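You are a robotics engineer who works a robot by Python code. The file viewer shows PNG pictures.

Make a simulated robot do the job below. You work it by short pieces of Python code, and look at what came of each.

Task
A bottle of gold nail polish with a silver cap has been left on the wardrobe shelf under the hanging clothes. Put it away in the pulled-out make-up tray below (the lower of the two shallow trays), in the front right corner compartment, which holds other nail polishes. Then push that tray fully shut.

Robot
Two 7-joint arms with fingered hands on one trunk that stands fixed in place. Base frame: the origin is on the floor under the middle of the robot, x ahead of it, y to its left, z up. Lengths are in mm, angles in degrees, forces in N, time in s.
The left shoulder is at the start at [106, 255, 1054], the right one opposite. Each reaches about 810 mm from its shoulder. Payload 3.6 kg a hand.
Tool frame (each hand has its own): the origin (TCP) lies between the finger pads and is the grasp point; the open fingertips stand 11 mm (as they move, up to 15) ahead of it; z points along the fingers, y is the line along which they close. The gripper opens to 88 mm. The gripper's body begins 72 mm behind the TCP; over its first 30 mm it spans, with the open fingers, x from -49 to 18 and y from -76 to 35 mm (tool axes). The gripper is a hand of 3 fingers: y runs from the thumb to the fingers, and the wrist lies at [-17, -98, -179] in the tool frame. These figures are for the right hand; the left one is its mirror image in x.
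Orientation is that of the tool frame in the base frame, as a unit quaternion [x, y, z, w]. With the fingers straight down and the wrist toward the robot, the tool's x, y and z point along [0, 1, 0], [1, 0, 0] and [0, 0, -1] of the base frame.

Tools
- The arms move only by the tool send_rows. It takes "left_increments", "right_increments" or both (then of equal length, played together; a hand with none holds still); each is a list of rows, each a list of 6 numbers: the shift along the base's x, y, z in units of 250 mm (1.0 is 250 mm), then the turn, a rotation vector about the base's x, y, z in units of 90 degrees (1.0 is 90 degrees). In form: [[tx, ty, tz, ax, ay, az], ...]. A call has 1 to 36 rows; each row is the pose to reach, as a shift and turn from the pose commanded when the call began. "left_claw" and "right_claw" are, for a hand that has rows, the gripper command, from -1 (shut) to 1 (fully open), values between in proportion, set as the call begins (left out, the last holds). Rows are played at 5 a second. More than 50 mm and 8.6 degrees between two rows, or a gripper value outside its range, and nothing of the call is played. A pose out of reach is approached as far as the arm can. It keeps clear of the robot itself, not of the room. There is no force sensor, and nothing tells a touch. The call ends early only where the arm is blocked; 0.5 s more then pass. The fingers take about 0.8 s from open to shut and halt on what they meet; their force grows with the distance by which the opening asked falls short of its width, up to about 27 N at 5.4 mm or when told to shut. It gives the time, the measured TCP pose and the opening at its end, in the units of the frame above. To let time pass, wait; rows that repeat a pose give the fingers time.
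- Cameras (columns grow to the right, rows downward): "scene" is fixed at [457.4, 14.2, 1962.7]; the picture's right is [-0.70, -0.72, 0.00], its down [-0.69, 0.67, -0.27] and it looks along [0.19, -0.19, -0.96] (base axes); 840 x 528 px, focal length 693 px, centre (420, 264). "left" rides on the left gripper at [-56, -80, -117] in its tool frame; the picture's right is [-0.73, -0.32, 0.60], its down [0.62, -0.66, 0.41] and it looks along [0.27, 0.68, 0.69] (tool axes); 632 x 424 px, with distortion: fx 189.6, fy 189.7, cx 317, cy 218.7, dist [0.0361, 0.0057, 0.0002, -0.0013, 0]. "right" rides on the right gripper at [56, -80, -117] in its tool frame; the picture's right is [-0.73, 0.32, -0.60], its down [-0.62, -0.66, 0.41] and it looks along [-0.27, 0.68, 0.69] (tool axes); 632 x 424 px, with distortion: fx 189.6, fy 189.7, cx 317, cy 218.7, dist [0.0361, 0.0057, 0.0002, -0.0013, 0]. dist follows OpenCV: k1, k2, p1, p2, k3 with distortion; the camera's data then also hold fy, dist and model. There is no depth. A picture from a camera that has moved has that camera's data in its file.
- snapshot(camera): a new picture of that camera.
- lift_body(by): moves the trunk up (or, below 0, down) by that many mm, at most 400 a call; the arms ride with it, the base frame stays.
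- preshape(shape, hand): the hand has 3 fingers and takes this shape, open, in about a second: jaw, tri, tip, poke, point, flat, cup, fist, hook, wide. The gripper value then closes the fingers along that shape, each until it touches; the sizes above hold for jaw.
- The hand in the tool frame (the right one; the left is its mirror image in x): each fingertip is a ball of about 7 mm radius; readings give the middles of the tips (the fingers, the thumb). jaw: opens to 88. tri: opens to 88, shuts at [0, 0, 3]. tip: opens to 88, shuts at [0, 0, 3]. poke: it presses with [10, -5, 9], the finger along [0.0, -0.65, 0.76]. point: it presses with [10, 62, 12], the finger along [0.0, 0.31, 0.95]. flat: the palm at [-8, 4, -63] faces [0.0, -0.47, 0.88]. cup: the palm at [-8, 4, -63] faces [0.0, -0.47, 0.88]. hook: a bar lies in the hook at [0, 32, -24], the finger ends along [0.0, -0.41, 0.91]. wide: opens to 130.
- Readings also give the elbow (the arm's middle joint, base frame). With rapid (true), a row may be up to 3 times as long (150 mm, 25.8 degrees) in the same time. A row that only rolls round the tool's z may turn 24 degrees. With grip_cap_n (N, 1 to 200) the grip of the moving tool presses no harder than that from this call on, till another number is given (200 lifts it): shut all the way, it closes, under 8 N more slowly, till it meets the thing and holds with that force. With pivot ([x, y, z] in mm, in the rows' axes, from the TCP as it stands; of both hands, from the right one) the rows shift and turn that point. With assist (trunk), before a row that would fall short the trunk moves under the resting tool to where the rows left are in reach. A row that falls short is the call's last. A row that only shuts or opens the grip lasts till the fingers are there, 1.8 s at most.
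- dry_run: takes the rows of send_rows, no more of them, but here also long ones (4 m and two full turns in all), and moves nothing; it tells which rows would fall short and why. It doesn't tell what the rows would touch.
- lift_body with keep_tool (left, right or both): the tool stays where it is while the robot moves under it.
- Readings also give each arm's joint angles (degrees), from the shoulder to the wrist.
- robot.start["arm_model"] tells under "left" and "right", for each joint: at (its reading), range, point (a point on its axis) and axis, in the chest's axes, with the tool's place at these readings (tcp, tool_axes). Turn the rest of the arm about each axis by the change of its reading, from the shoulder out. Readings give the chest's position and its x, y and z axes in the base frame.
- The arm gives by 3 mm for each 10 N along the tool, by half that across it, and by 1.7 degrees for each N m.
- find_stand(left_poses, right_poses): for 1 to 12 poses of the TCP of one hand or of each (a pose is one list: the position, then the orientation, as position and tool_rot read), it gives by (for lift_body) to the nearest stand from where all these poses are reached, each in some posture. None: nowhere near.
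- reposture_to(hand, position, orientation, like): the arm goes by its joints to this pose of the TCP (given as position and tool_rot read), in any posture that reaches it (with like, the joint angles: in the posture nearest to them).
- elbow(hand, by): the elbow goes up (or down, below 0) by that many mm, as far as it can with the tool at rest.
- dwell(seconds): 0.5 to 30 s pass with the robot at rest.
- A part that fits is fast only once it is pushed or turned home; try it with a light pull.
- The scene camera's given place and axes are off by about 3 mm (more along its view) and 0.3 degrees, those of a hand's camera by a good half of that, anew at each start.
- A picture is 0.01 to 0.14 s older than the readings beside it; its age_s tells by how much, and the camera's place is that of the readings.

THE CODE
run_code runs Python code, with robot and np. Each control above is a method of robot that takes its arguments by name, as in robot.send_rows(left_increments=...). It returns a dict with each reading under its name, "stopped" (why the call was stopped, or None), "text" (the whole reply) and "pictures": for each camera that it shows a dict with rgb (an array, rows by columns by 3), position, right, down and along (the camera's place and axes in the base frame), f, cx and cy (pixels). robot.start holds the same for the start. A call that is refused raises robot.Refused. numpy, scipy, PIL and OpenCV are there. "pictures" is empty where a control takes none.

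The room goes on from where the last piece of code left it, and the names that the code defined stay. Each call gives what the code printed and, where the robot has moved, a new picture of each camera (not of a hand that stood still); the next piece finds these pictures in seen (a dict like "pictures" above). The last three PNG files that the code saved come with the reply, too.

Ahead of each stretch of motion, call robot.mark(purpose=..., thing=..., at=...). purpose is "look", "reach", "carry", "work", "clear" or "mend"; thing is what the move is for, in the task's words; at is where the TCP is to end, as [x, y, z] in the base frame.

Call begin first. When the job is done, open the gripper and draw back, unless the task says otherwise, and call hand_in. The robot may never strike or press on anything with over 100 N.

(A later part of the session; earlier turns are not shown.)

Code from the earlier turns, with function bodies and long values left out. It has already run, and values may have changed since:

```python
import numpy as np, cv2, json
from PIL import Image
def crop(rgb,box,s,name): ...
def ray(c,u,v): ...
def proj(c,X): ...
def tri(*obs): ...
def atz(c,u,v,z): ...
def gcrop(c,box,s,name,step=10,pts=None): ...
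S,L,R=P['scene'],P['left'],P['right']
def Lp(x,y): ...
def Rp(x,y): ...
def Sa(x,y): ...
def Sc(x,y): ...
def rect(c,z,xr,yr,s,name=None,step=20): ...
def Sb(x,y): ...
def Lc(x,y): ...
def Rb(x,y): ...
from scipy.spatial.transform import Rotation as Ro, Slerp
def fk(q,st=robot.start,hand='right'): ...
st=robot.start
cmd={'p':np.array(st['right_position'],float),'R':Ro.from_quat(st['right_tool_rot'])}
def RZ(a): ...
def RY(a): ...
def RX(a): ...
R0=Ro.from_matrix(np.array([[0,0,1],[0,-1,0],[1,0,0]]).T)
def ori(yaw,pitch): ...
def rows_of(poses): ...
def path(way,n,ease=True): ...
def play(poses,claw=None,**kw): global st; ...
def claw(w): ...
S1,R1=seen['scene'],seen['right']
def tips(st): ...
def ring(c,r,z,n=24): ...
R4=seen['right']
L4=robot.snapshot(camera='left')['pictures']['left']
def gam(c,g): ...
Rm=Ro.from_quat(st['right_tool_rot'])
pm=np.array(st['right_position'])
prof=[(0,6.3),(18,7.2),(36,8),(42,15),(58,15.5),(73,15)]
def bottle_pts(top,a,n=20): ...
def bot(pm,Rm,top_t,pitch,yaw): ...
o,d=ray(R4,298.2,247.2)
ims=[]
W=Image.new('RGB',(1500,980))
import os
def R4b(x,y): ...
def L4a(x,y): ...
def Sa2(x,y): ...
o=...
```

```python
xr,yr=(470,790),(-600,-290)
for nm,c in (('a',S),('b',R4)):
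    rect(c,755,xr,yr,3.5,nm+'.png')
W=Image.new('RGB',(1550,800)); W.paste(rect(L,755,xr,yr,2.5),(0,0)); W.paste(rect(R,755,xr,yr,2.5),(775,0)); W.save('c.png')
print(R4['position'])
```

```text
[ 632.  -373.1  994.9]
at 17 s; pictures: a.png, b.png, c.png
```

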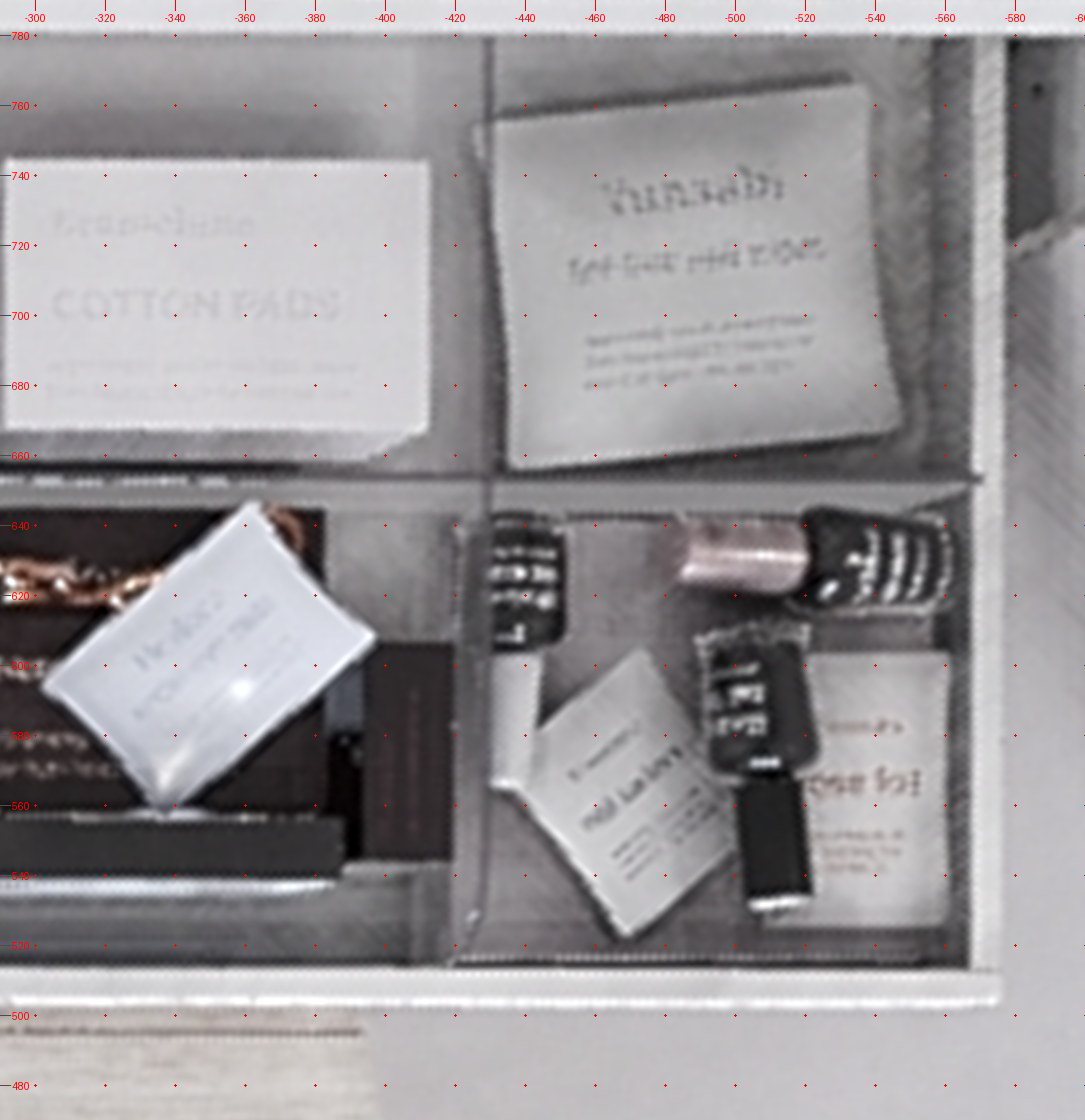

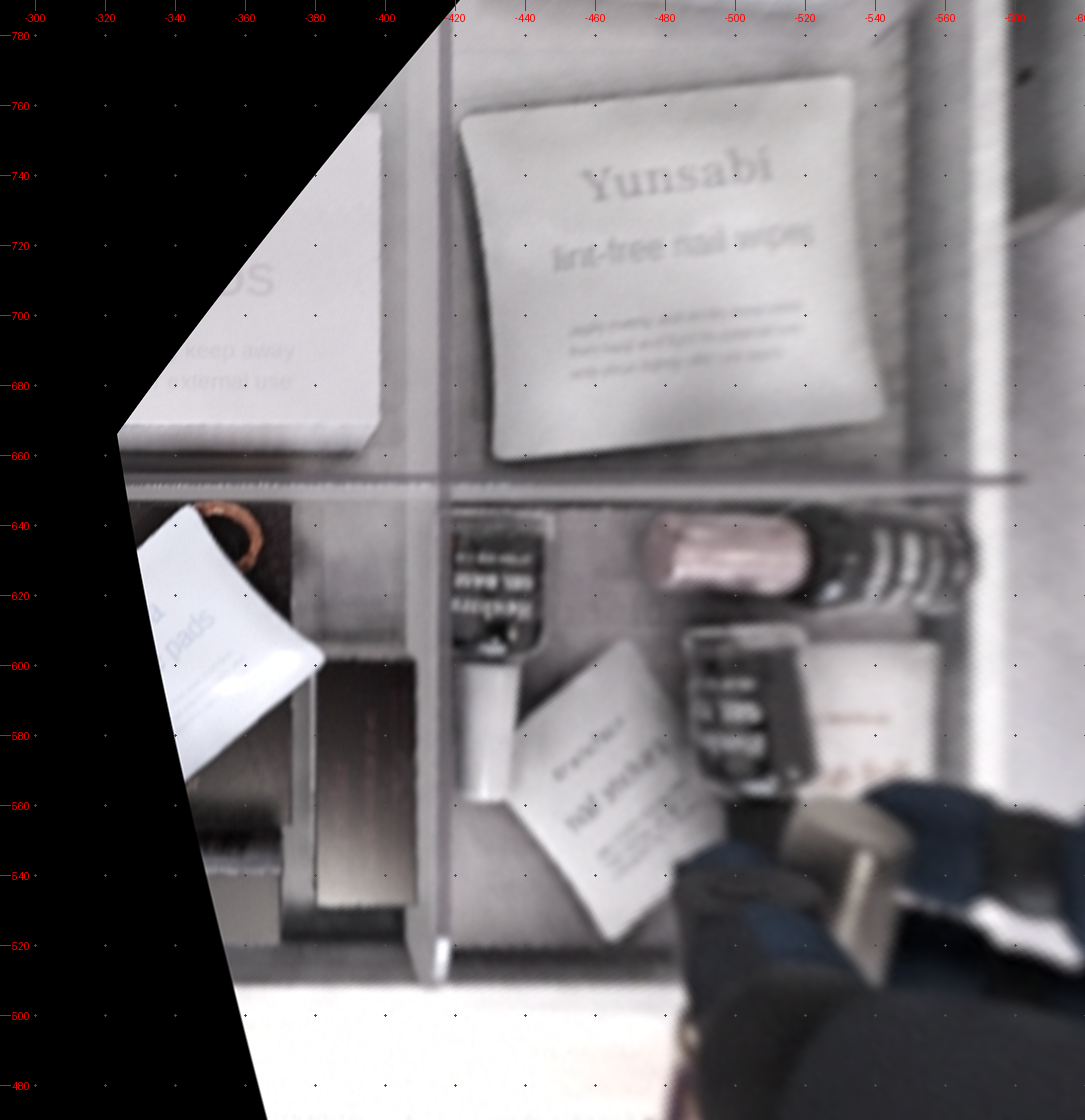

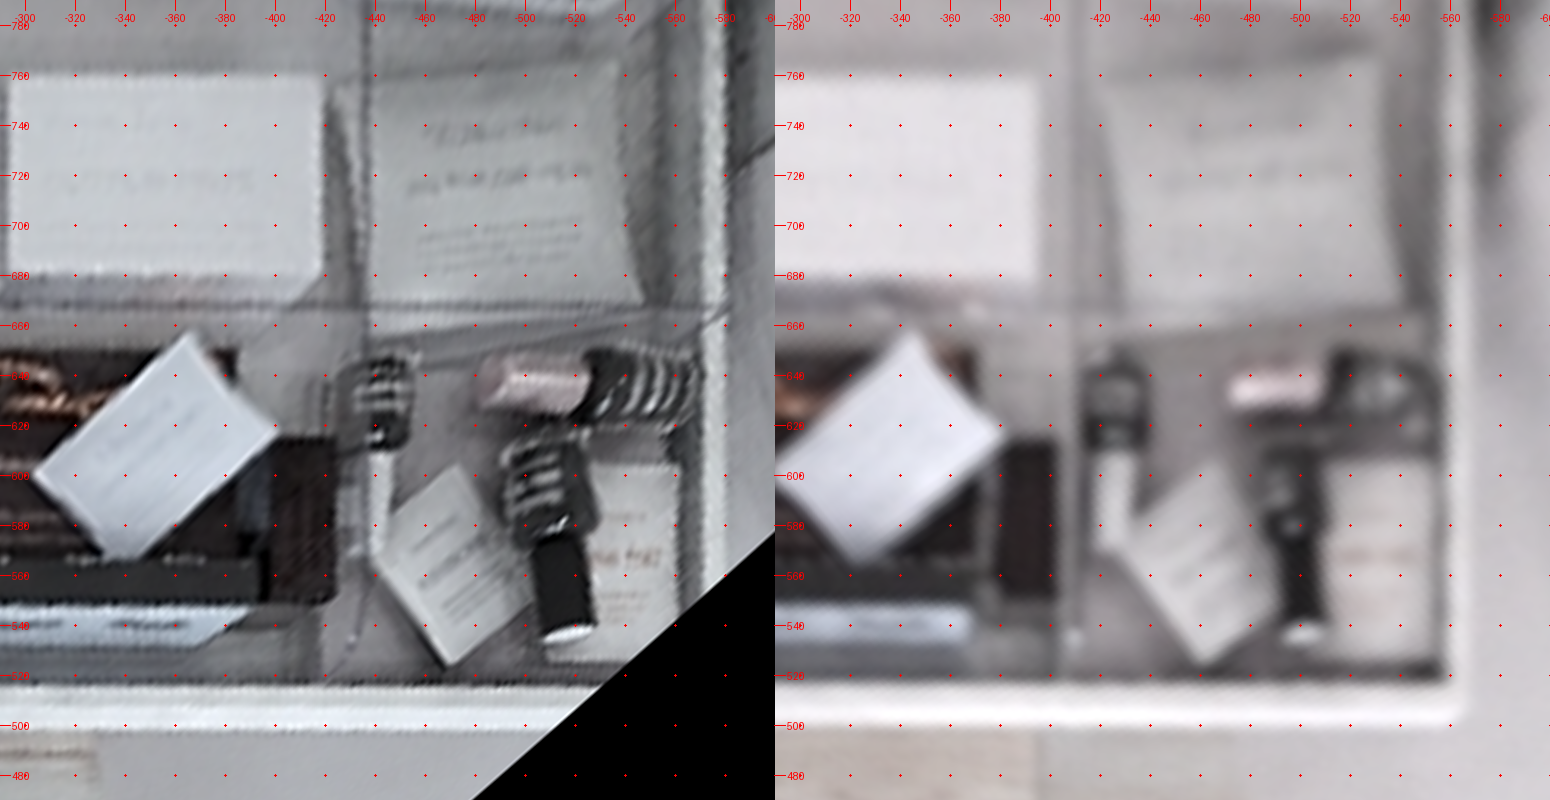

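```python
Rq=ori(0,98)
Q=np.array([588,-461.5,786.0])
pp=path([(Q+[-1,0,22],ori(0,97)),(Q,Rq)],11)
print(np.array([p for p,_ in pp]).round())
d=robot.dry_run(right_increments=rows_of(pp)); print(d['text'])
if 'every row is in reach' in d['text']:
    robot.mark(purpose='carry',thing='gold nail polish bottle to the front right corner compartment',at=[float(v) for v in Q])
    r=play(pp)
    R5=robot.snapshot(camera='right')['pictures']['right']; L5=robot.snapshot(camera='left')['pictures']['left']
    Rm=Ro.from_quat(st['right_tool_rot']); pm=np.array(st['right_position'])
    gcrop(gam(R5,0.7),(210,180,400,370),6,'a.png')
    gcrop(L5,(510,110,632,200),9,'b.png')
    gcrop(gam(R5,0.7),(270,220,390,340),8,'c.png',pts=bot(pm,Rm,[15,-3.5,-2],18,0))
```

```text
max step 9.7 1.6
[[ 580. -456.  872.]
 [ 582. -457.  864.]
 [ 583. -459.  855.]
 [ 584. -460.  845.]
 [ 585. -460.  835.]
 [ 586. -461.  826.]
 [ 586. -461.  816.]
 [ 587. -462.  806.]
 [ 588. -462.  797.]
 [ 588. -462.  789.]
 [ 588. -462.  786.]]
every row is in reach
right fingertips at the last pose, as now bent (base frame): [[596.0, -469.0, 782.0], [576.0, -469.0, 785.0], [586.0, -444.0, 785.0]]
stopped None
time_s: 19.5
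left_position: [413.2, -0.4, 1327.5]
left_tool_rot: [0.707, 0.707, 0.0, -0.002]
left_gripper_width: 87.8
left_shape: jaw
left_fingertips: [[-10.4, 51.1, 2.6], [10.6, 50.8, 2.7], [-0.4, -50.5, 1.0]]
left_joint angles: [159.6, 1.1, -72.1, 58.3, 98.2, -115.4, 62.1]
left_elbow: [270.2, 230.3, 1318.0]
right_position: [587.1, -460.2, 788.6]
right_tool_rot: [0.998, 0.001, -0.069, 0.0]
right_gripper_width: 7.3
right_shape: jaw
right_fingertips: [[10.0, 8.6, 3.4], [-9.6, 9.0, 3.6], [0.0, -15.7, 2.3]]
right_joint angles: [105.7, 47.9, -110.6, 77.9, 67.1, -97.0, 118.9]
right_elbow: [335.6, -468.4, 1055.3]
right joints allow a turn about the tool's z of: [50.0, -170.0]
trunk travel left (down, up): [-199.0, 558.0]
chest position: [90.7, -1.9, 1058.4]
chest axes: [[0.9738, 0.0003, -0.2276], [0.0, 1.0, 0.0011], [0.2276, -0.0011, 0.9738]]
err [-0.9  1.3  2.6] [ 0.  -0.1  0.1]
at 20 s; pictures: scene, right, a.png, b.png, c.png
```

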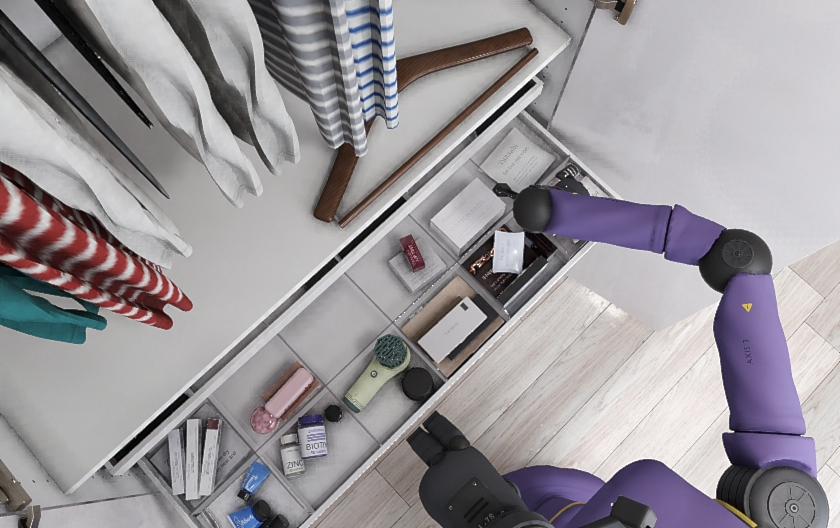

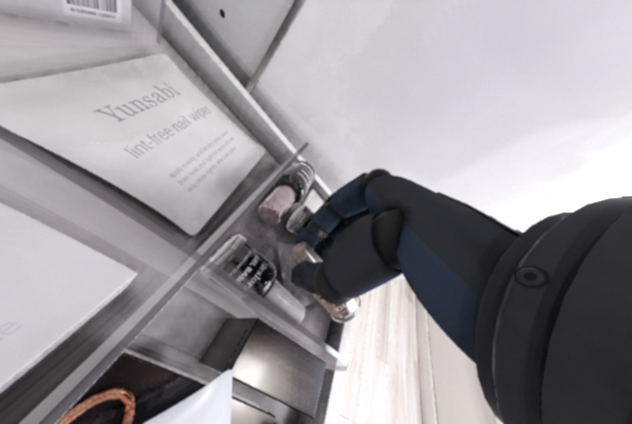

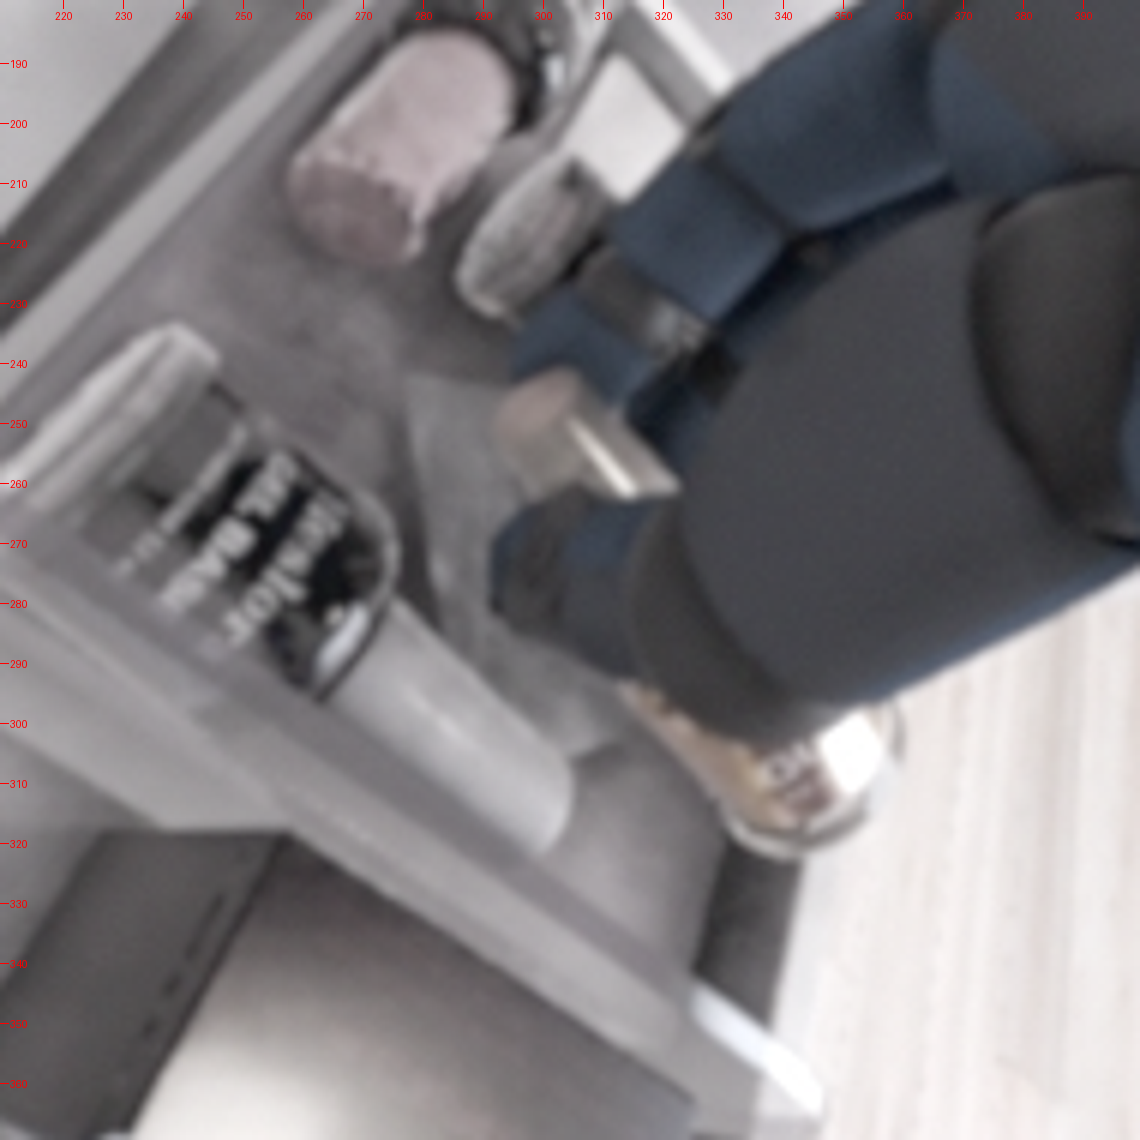

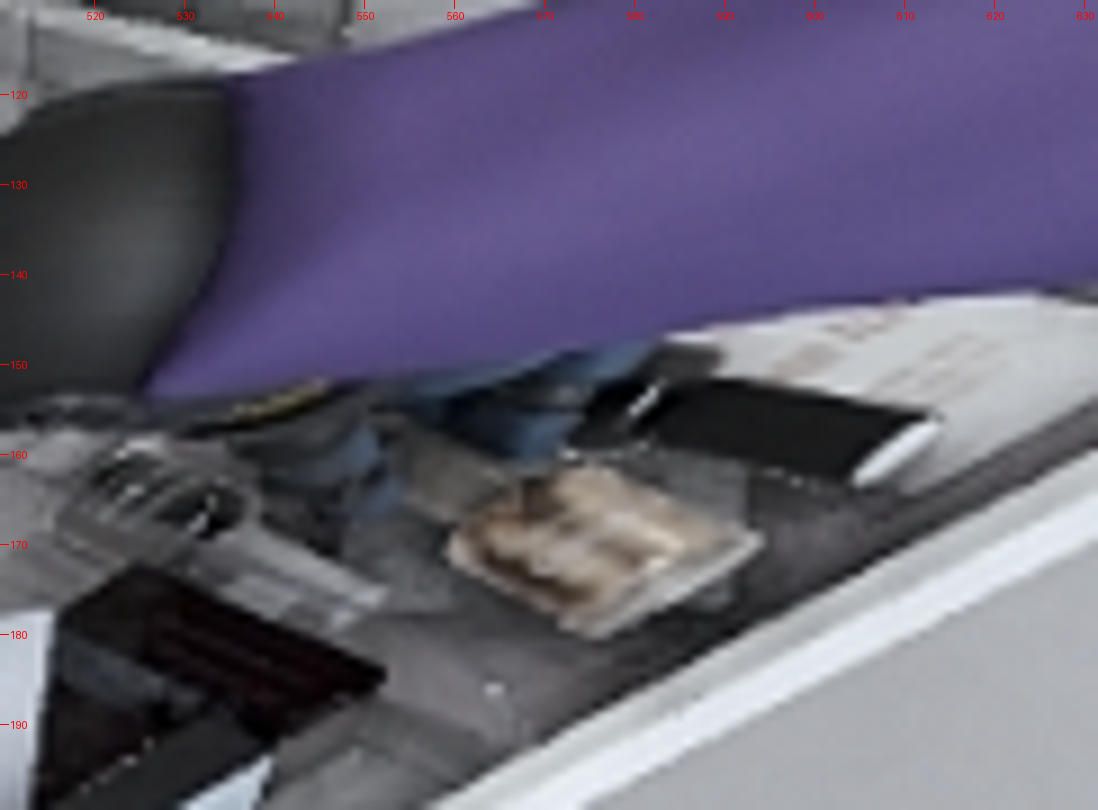

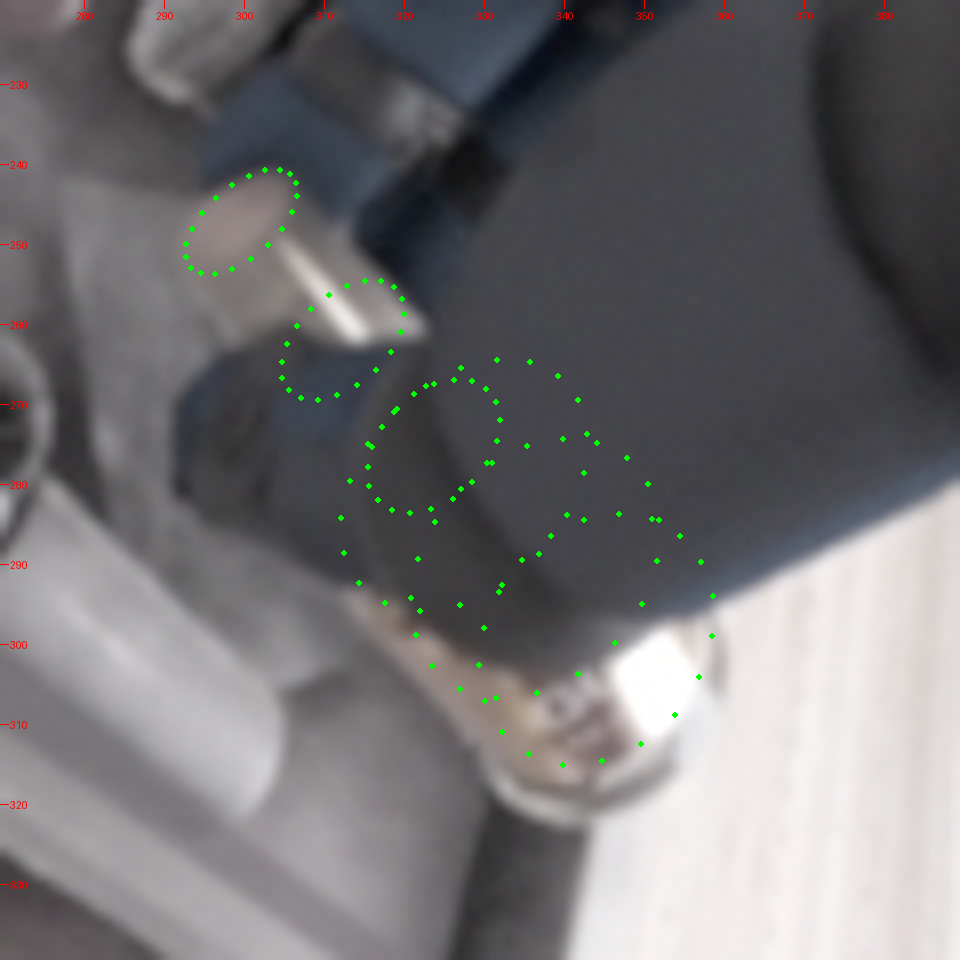

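```python
def R5a(x,y): return (R5,210+x/6-.5,180+y/6-.5)
print('sachet back',tri(R4b(515,562),R5a(405,372)))
print('pink end',tri(R4b(440,455),R5a(350,212)))
print('rose',tri(R4b(715,287),R5a(618,55)))
print('yunsabi',tri(R4b(122,578),(R5,193,236)))
print('div right top',tri(R4b(617,117),(R5,308.5,143.5)))
W=Image.new('RGB',(1440,840))
for k,c in enumerate((R4,R5)):
    gcrop(c,(305,270,365,340),12,'t.png'); W.paste(Image.open('t.png'),(720*k,0))
W.save('a.png'); os.remove('t.png')
rect(R5,755,(470,790),(-600,-290),3.5,'b.png')
```

```text
sachet back (array([ 607.8, -468.7,  755.4]), [0.2, 0.2])
pink end (array([ 632.6, -471.1,  772.3]), [0.5, 0.5])
rose (array([ 606.6, -553.1,  759.2]), [0.6, 0.6])
yunsabi (array([ 659.3, -429.6,  759.2]), [0.6, 0.6])
div right top (array([ 648.6, -543.1,  799.1]), [0.8, 0.8])
at 20 s; pictures: a.png, b.png
```

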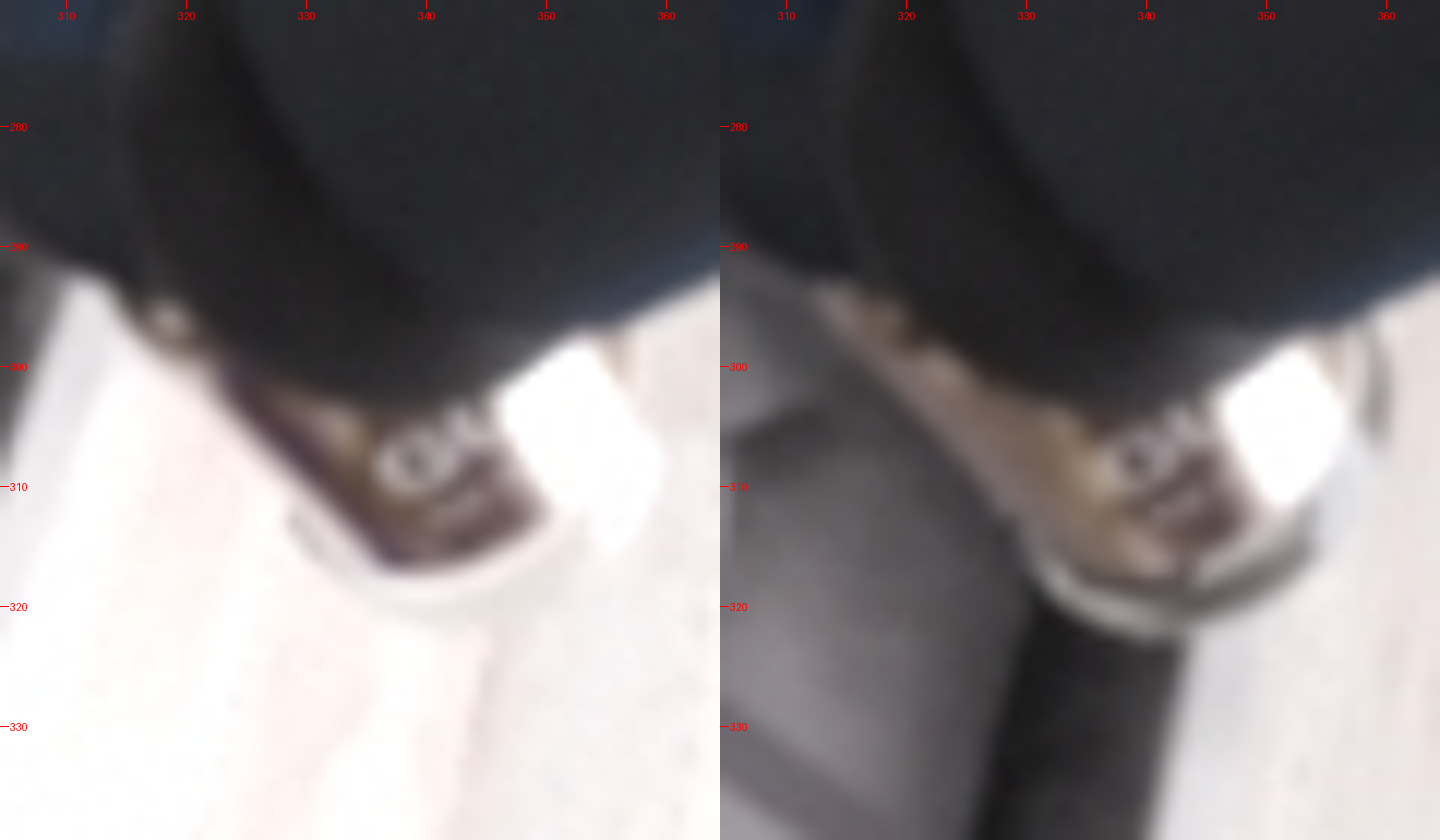

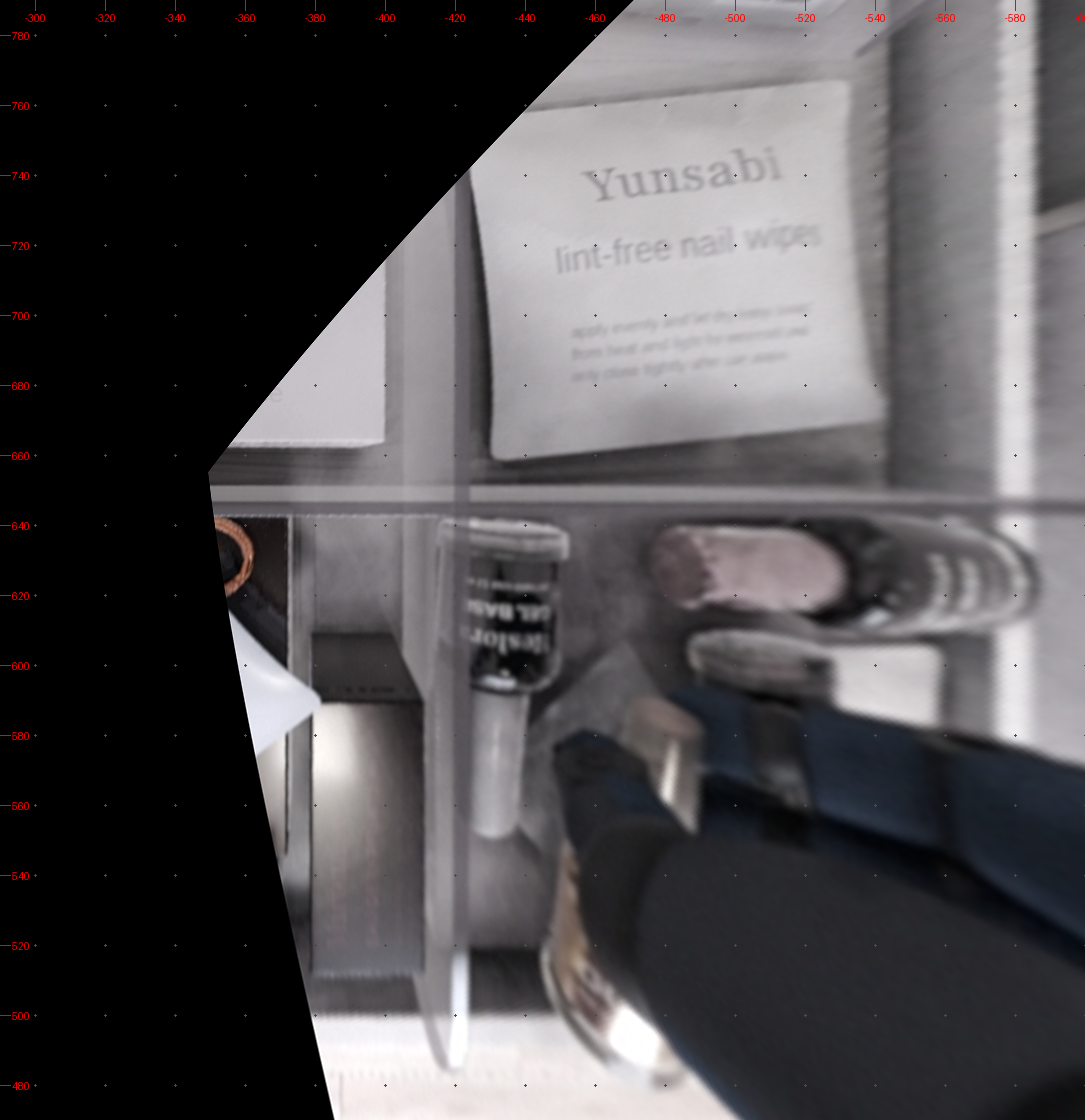

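```python
Q=Q+[0,0,-3.5]
r=robot.send_rows(right_increments=rows_of([(Q,Rq)])); cmd['p']=Q.copy(); print(r['right_position'],r['stopped'],r['right_fingertips'])
R6=r['pictures'].get('right')
robot.mark(purpose='clear',thing='gold nail polish bottle',at=[585,-458,850])
r=play([(Q,Rq)],claw(22))
R7=robot.snapshot(camera='right')['pictures']['right']; L7=robot.snapshot(camera='left')['pictures']['left']
gcrop(gam(R7,0.7),(210,180,400,370),6,'a.png')
gcrop(L7,(510,110,632,200),9,'b.png')
if R6: gcrop(gam(R6,0.7),(210,180,400,370),6,'c.png')
```

```text
[588.2, -460.0, 784.6] None [[10.0, 8.6, 3.4], [-9.6, 9.0, 3.6], [0.0, -15.7, 2.3]]
stopped None
time_s: 21.1
left_position: [413.2, -0.4, 1327.5]
left_tool_rot: [0.707, 0.707, 0.0, -0.002]
left_gripper_width: 87.8
left_shape: jaw
left_fingertips: [[-10.4, 51.1, 2.6], [10.6, 50.8, 2.7], [-0.4, -50.5, 1.0]]
left_joint angles: [159.5, 1.1, -72.1, 58.3, 98.2, -115.4, 62.1]
left_elbow: [270.2, 230.3, 1318.0]
right_position: [588.0, -460.0, 785.0]
right_tool_rot: [0.998, 0.001, -0.069, 0.0]
right_gripper_width: 22.8
right_shape: jaw
right_fingertips: [[9.0, 18.8, 3.2], [-10.0, 19.0, 3.6], [-0.5, -20.9, 3.1]]
right_joint angles: [105.3, 47.8, -110.6, 77.8, 67.0, -96.8, 119.1]
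right_elbow: [335.8, -465.5, 1054.6]
right joints allow a turn about the tool's z of: [50.0, -170.0]
trunk travel left (down, up): [-199.0, 558.0]
chest position: [90.6, -1.8, 1058.4]
chest axes: [[0.9738, 0.0002, -0.2275], [0.0, 1.0, 0.0011], [0.2275, -0.0011, 0.9738]]
err [0.  1.5 2.5] [ 0.  -0.1  0.1]
at 21 s; pictures: scene, right, a.png, b.png
```

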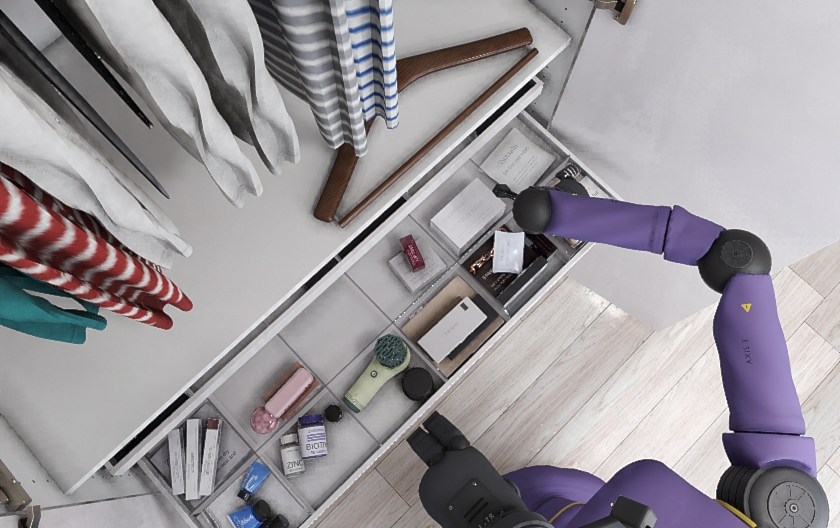

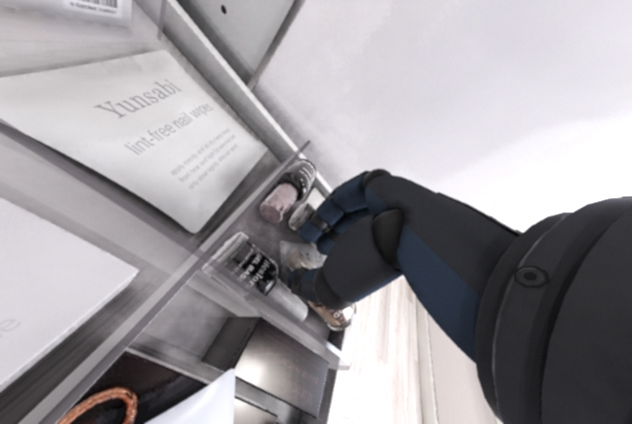

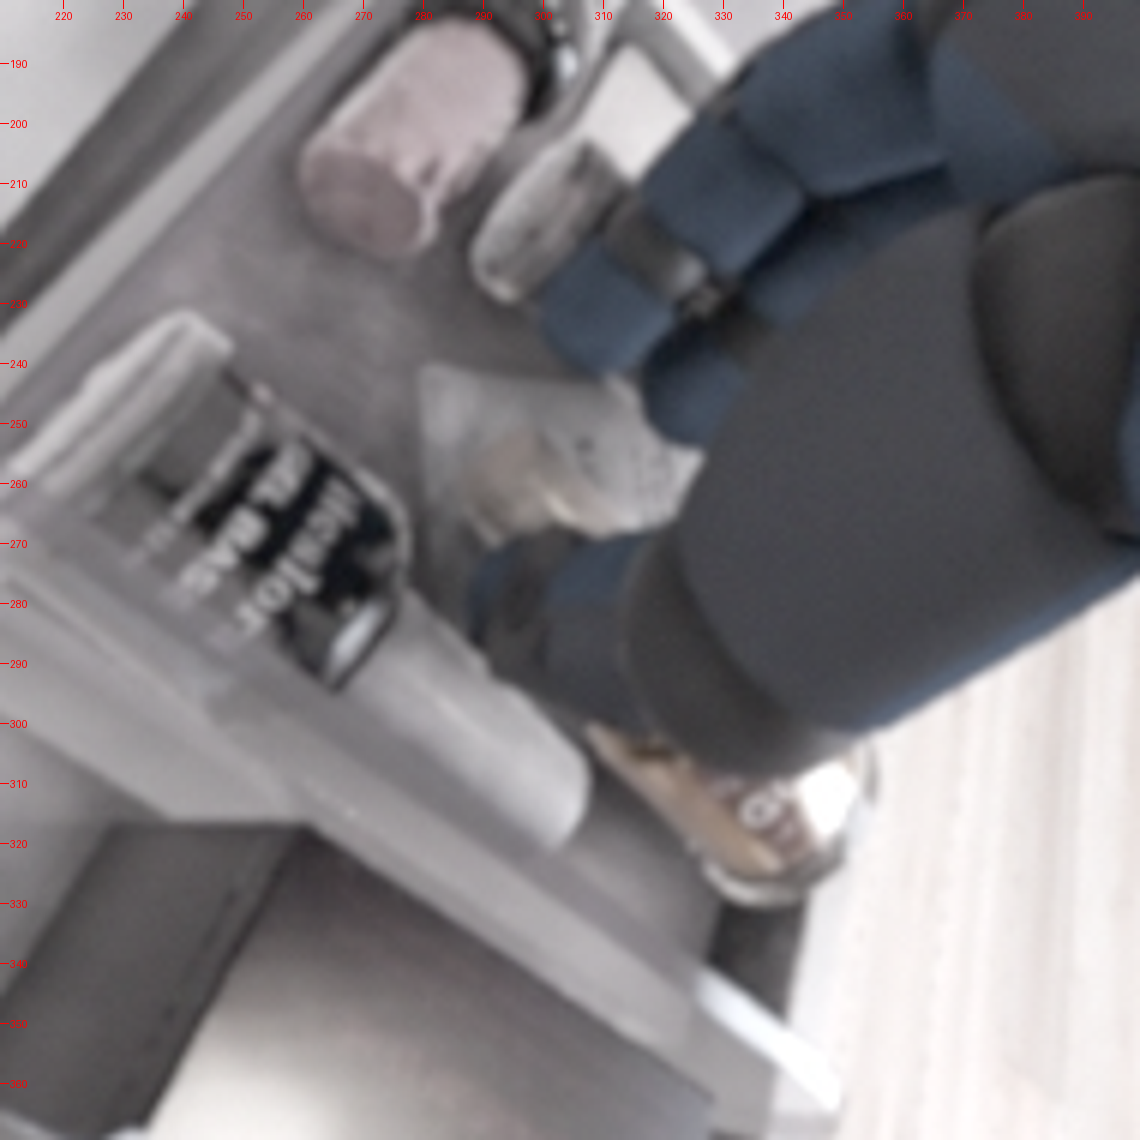

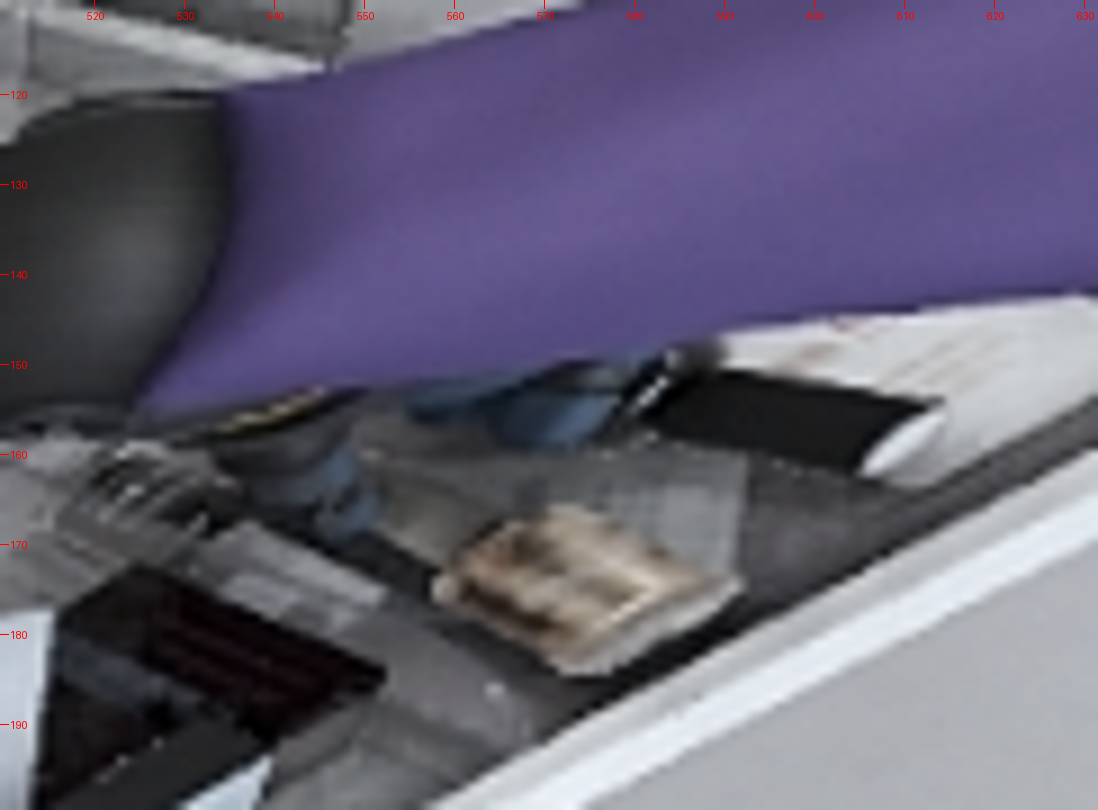

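```python
def pd(theta,yaw=0):
    t=np.radians(theta)
    return RZ(yaw)*Ro.from_matrix(np.array([[0,1,0],[np.sin(t),0,np.cos(t)],[np.cos(t),0,-np.sin(t)]]).T)
def mid(a,b,f): return Slerp([0,1],Ro.concatenate([a,b]))(f)
for yp,th in ((-110,35),(-150,35),(-200,35),(-150,45)):
    Rpush=pd(th)
    way=[(Q+[0,0,45],Rq),([540,-390,862],mid(Rq,Rpush,.3)),([475,yp-60,835],mid(Rq,Rpush,.8)),([462,yp,750],Rpush),([600,yp,750],Rpush),([750,yp,750],Rpush)]
    print(yp,th,robot.dry_run(right_increments=rows_of(way))['text'])
for z in (866,862,858): print(z,proj(R1,[753.8,-565.9,z]).round(1),proj(R4,[753.8,-565.9,z]).round(1))
print(proj(R1,[753.8,-565.9,896.7]),proj(R4,[753.8,-565.9,896.7]))
gcrop(R4,(150,0,290,130),8,'a.png')
```

```text
-110 35 right hand would fall short: row 3, 4, 5 (row 3: joint 3, 6, 7 at its end (1 is at the shoulder); short by 28.0 mm and 7.0 degrees; another posture of the arm reaches the last pose; with assist the robot looks for a place from which the rows are in reach)
right fingertips at the last pose, as now bent (base frame): [[762.0, -99.0, 765.0], [762.0, -119.0, 765.0], [739.0, -109.0, 733.0]]
-150 35 right hand would fall short: row 3, 4, 5 (row 3: joint 3, 4, 6 at its end (1 is at the shoulder); short by 36.0 mm and 10.0 degrees; another posture of the arm reaches the last pose; with assist the robot looks for a place from which the rows are in reach)
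right fingertips at the last pose, as now bent (base frame): [[762.0, -139.0, 765.0], [762.0, -159.0, 765.0], [739.0, -149.0, 733.0]]
-200 35 right hand would fall short: row 3 (row 3: joint 4, 6 at its end (1 is at the shoulder); short by 27.0 mm and 10.0 degrees; another posture of the arm reaches the last pose; with assist the robot looks for a place from which the rows are in reach)
right fingertips at the last pose, as now bent (base frame): [[762.0, -189.0, 765.0], [762.0, -209.0, 765.0], [739.0, -199.0, 733.0]]
-150 45 right hand would fall short: row 3, 4 (row 3: joint 4, 6 at its end (1 is at the shoulder); short by 11.0 mm and 3.0 degrees; another posture of the arm reaches the last pose; with assist the robot looks for a place from which the rows are in reach)
right fingertips at the last pose, as now bent (base frame): [[764.0, -139.0, 763.0], [764.0, -159.0, 763.0], [736.0, -149.0, 735.0]]
866 [[562.7 124.8]] [[209.6  67.8]]
862 [[562.9 126.6]] [[208.9  71.9]]
858 [[563.2 128.4]] [[208.2  75.9]]
[[560.74972896 110.33027928]] [[215.29127474  31.20185575]]
at 21 s; pictures: scene, a.png
```

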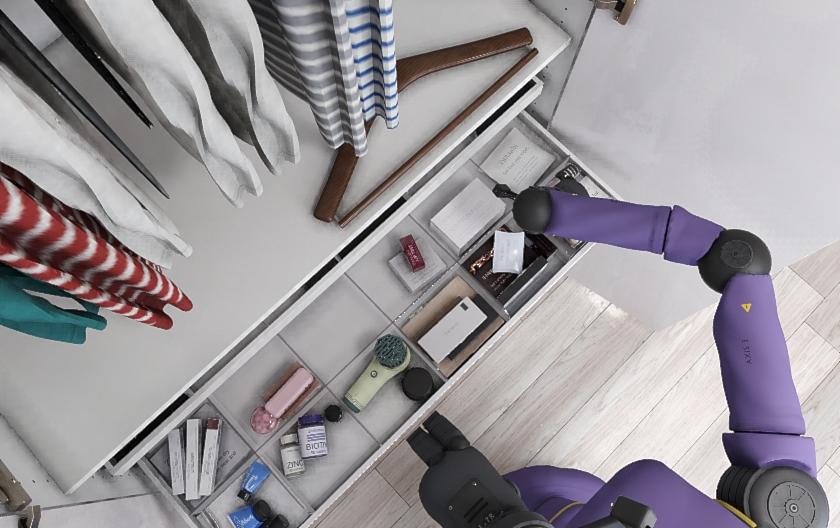

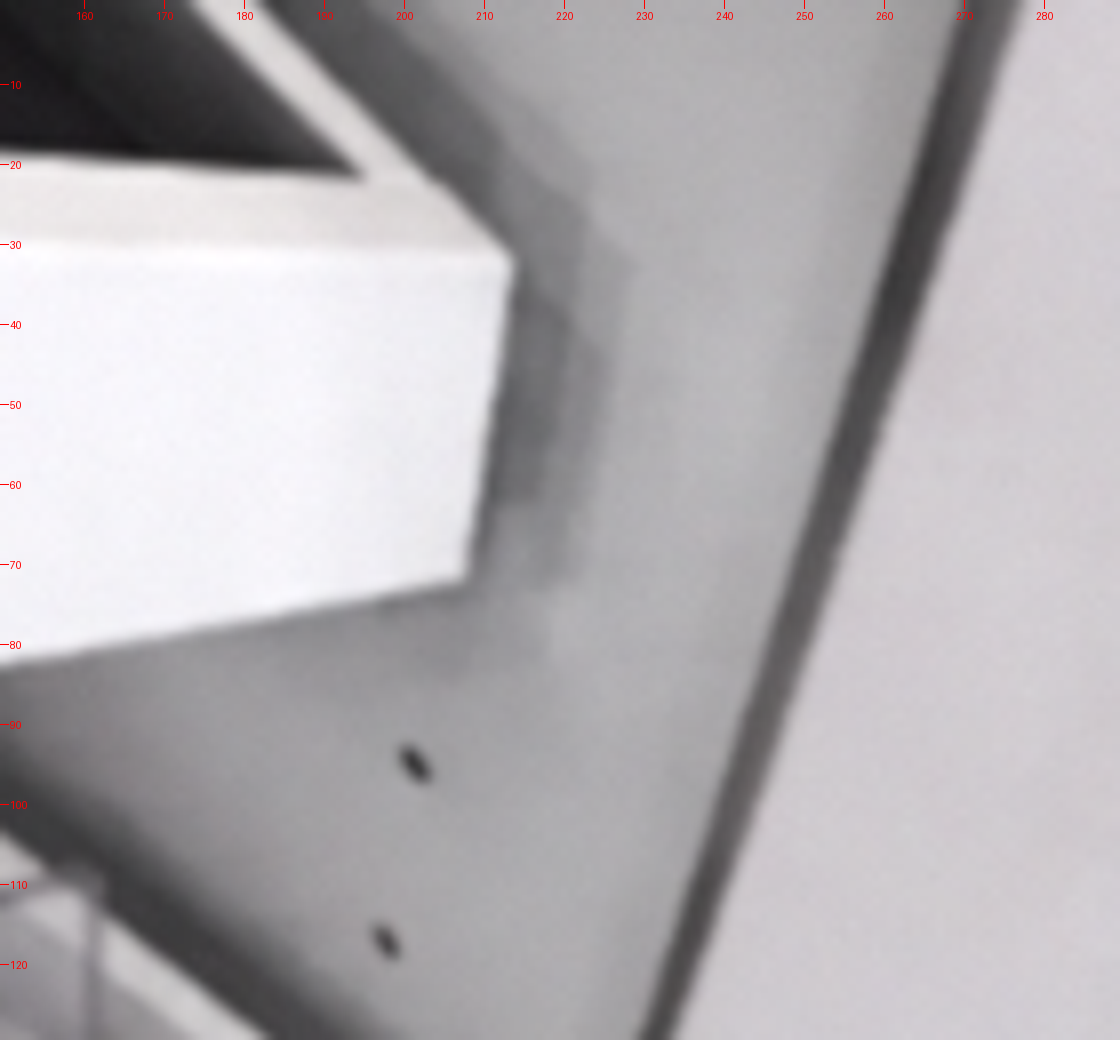

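```python
def o3(yaw,pitch,roll): return RZ(yaw)*RY(pitch)*RX(roll)*R0
import io,contextlib
res=[]
for yp in (-130,-220):
  for yaw,pitch,roll in [(0,55,-90),(0,65,-90),(20,55,-80),(0,50,-45),(15,50,-45),(0,60,-45),(20,40,0),(20,55,0),(0,45,0),(30,40,-30),(35,35,0)]:
    Rpush=o3(yaw,pitch,roll)
    way=[(Q+[0,0,45],Rq),([540,(2*-460+yp)/3,862],mid(Rq,Rpush,.3)),([478,yp-40,830],mid(Rq,Rpush,.8)),([468,yp,750],Rpush)]
    with contextlib.redirect_stdout(io.StringIO()): pp=path(way,24)
    pp+=[(np.array([x,yp,750.]),Rpush) for x in np.linspace(500,750,8)]
    t=robot.dry_run(right_increments=rows_of(pp))['text'].split('\n')[0]
    print(yp,yaw,pitch,roll,t[:170])
```

```text
-130 0 55 -90 every row is in reach
-130 0 65 -90 every row is in reach
-130 20 55 -80 right hand would fall short: row 18 (row 18: joint 4 at its end (1 is at the shoulder); short by 9.0 mm and 3.0 degrees; another posture of the arm reaches the last pose;
-130 0 50 -45 right hand would fall short: row 17, 18, 19, 20, 21, 22, 23, 24, 25 (row 17: joint 6, 7 at its end (1 is at the shoulder); short by 10.0 mm and 2.0 degrees; another postu
-130 15 50 -45 every row is in reach
-130 0 60 -45 right hand would fall short: row 21, 22, 23, 24 (row 21: joint 6, 7 at its end (1 is at the shoulder); short by 22.0 mm and 3.0 degrees; another posture of the arm reache
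-130 20 40 0 right hand would fall short: row 16, 17, 18, 19, 20, 21, 22, 23, 24, 25 (row 16: joint 6, 7 at its end (1 is at the shoulder); short by 23.0 mm and 4.0 degrees; another p
-130 20 55 0 right hand would fall short: row 17, 18, 19, 20, 21, 22, 23, 24, 25 (row 17: joint 6, 7 at its end (1 is at the shoulder); short by 18.0 mm and 2.0 degrees; another postu
-130 0 45 0 right hand would fall short: row 14, 15, 16, 17, 18, 19, 20, 21, 22, 23, 24, 25, 26, 27, 28, 29 (row 14: joint 6, 7 at its end (1 is at the shoulder); short by 23.0 mm an
-130 30 40 -30 every row is in reach
-130 35 35 0 every row is in reach
-220 0 55 -90 right hand would fall short: row 17, 18, 19, 20, 21 (row 17: joint 4 at its end (1 is at the shoulder); short by 8.0 mm and 3.0 degrees; another posture of the arm reache
-220 0 65 -90 right hand would fall short: row 18, 19, 20 (row 18: joint 4 at its end (1 is at the shoulder); short by 8.0 mm and 3.0 degrees; another posture of the arm reaches the la
-220 20 55 -80 right hand would fall short: row 16, 17, 18, 19, 20, 21 (row 16: joint 4 at its end (1 is at the shoulder); short by 10.0 mm and 4.0 degrees; another posture of the arm r
-220 0 50 -45 right hand would fall short: row 20, 21, 22, 23, 24 (row 20: joint 6, 7 at its end (1 is at the shoulder); short by 19.0 mm and 3.0 degrees; another posture of the arm re
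-220 15 50 -45 right hand would fall short: row 18, 19, 20 (row 18: joint 4 at its end (1 is at the shoulder); short by 14.0 mm and 4.0 degrees; another posture of the arm reaches the l
-220 0 60 -45 every row is in reach
-220 20 40 0 every row is in reach
-220 20 55 0 every row is in reach
-220 0 45 0 right hand would fall short: row 15, 16, 17, 18, 19, 20, 21, 22, 23, 24, 25, 26, 27 (row 15: joint 6, 7 at its end (1 is at the shoulder); short by 15.0 mm and 3.0 degree
-220 30 40 -30 right hand would fall short: row 16, 17, 18, 19, 20, 21, 22 (row 16: joint 4 at its end (1 is at the shoulder); short by 5.0 mm and 1.0 degrees; another posture of the ar
-220 35 35 0 right hand would fall short: row 17, 18, 19, 20, 21 (row 17: joint 4 at its end (1 is at the shoulder); short by 7.0 mm and 2.0 degrees; another posture of the arm reache
at 21 s; pictures: scene
```

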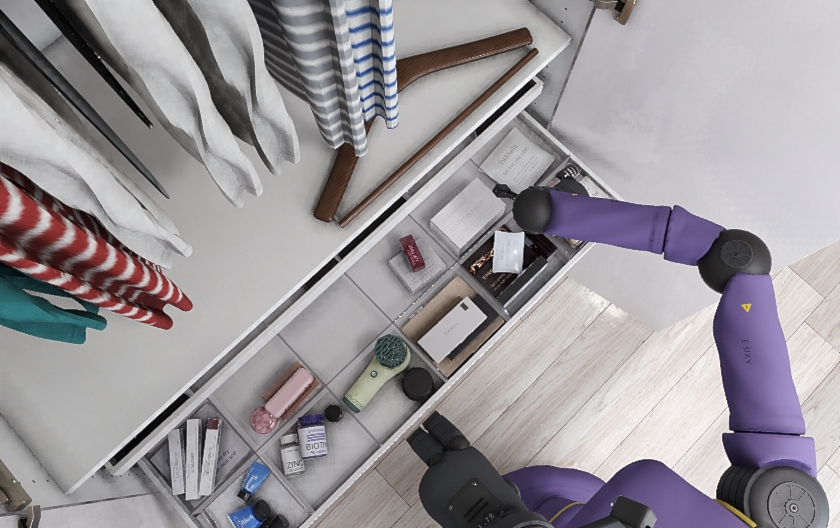

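```python
ok=None
for th,yp in ((50,-110),(52,-110),(55,-110),(55,-130)):
    Rpush=pd(th)
    way=[(Q+[0,0,42],Rq),([565,-375,858],mid(Rq,Rpush,.22)),([492,yp-65,825],mid(Rq,Rpush,.78)),([466,yp-8,775],mid(Rq,Rpush,.97)),([464,yp,742],Rpush)]
    pp=path(way,27)
    t=robot.dry_run(right_increments=rows_of(pp+[(np.array([x,yp,742.]),Rpush) for x in np.linspace(500,745,8)]))['text'].split('\n')[0]
    print(th,yp,t)
    if 'every row' in t: ok=(th,yp); break
print(np.array([np.r_[p,r_.apply([0,0,1])] for p,r_ in pp]).round(2))
# lowest hand points over the tray along the way
hp=np.array([[10,19,4],[-10,19,4],[0,-21,3],[10,42,-20],[-10,42,-20],[0,-35,-20],[0,-45,-60],[56,-80,-117],[-47,0,-72],[-47,35,-72]])
for p,r_ in pp:
    w=r_.apply(hp)+p; m=w[:,0]>490
    print(int(w[m,2].min()) if m.any() else '-',end=' ')
```

```text
max step 26.7 6.4
50 -110 right hand would fall short: row 26 (row 26: joint 3, 6 at its end (1 is at the shoulder); short by 6.0 mm and 0.0 degrees; another posture of the arm reaches the last pose; with assist the robot looks for a place from which the rows are in reach)
max step 26.8 6.3
52 -110 every row is in reach
[[ 5.8800e+02 -4.6150e+02  7.8700e+02 -1.4000e-01  0.0000e+00 -9.9000e-01]
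 [ 5.8800e+02 -4.6150e+02  8.0003e+02 -1.4000e-01  0.0000e+00 -9.9000e-01]
 [ 5.8800e+02 -4.6150e+02  8.1776e+02 -1.4000e-01  0.0000e+00 -9.9000e-01]
 [ 5.8762e+02 -4.5997e+02  8.2994e+02 -1.4000e-01 -0.0000e+00 -9.9000e-01]
 [ 5.8461e+02 -4.4802e+02  8.4037e+02 -1.2000e-01 -2.0000e-02 -9.9000e-01]
 [ 5.7910e+02 -4.2651e+02  8.4925e+02 -8.0000e-02 -5.0000e-02 -1.0000e+00]
 [ 5.7243e+02 -4.0130e+02  8.5532e+02 -3.0000e-02 -8.0000e-02 -1.0000e+00]
 [ 5.6601e+02 -3.7837e+02  8.5794e+02  1.0000e-02 -1.1000e-01 -9.9000e-01]
 [ 5.6035e+02 -3.5993e+02  8.5780e+02  5.0000e-02 -1.3000e-01 -9.9000e-01]
 [ 5.5451e+02 -3.4169e+02  8.5705e+02  9.0000e-02 -1.4000e-01 -9.9000e-01]
 [ 5.4847e+02 -3.2354e+02  8.5576e+02  1.3000e-01 -1.5000e-01 -9.8000e-01]
 [ 5.4227e+02 -3.0553e+02  8.5394e+02  1.7000e-01 -1.6000e-01 -9.7000e-01]
 [ 5.3593e+02 -2.8768e+02  8.5163e+02  2.2000e-01 -1.7000e-01 -9.6000e-01]
 [ 5.2949e+02 -2.7004e+02  8.4884e+02  2.6000e-01 -1.7000e-01 -9.5000e-01]
 [ 5.2296e+02 -2.5262e+02  8.4560e+02  3.0000e-01 -1.7000e-01 -9.4000e-01]
 [ 5.1638e+02 -2.3548e+02  8.4193e+02  3.4000e-01 -1.6000e-01 -9.3000e-01]
 [ 5.0977e+02 -2.1865e+02  8.3786e+02  3.8000e-01 -1.5000e-01 -9.1000e-01]
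 [ 5.0316e+02 -2.0216e+02  8.3340e+02  4.2000e-01 -1.4000e-01 -9.0000e-01]
 [ 4.9658e+02 -1.8604e+02  8.2858e+02  4.6000e-01 -1.2000e-01 -8.8000e-01]
 [ 4.8995e+02 -1.7022e+02  8.2322e+02  4.9000e-01 -1.1000e-01 -8.6000e-01]
 [ 4.8220e+02 -1.5368e+02  8.1441e+02  5.3000e-01 -8.0000e-02 -8.5000e-01]
 [ 4.7445e+02 -1.3782e+02  8.0188e+02  5.6000e-01 -6.0000e-02 -8.3000e-01]
 [ 4.6863e+02 -1.2517e+02  7.8736e+02  5.9000e-01 -3.0000e-02 -8.1000e-01]
 [ 4.6577e+02 -1.1717e+02  7.7305e+02  6.0000e-01 -2.0000e-02 -8.0000e-01]
 [ 4.6454e+02 -1.1278e+02  7.5745e+02  6.1000e-01 -1.0000e-02 -7.9000e-01]
 [ 4.6408e+02 -1.1062e+02  7.4591e+02  6.1000e-01 -0.0000e+00 -7.9000e-01]
 [ 4.6400e+02 -1.1000e+02  7.4200e+02  6.2000e-01  0.0000e+00 -7.9000e-01]]
781 794 812 824 835 845 850 852 851 850 848 846 843 839 835 831 826 837 833 828 820 808 828 - - - -
at 21 s; pictures: scene
```

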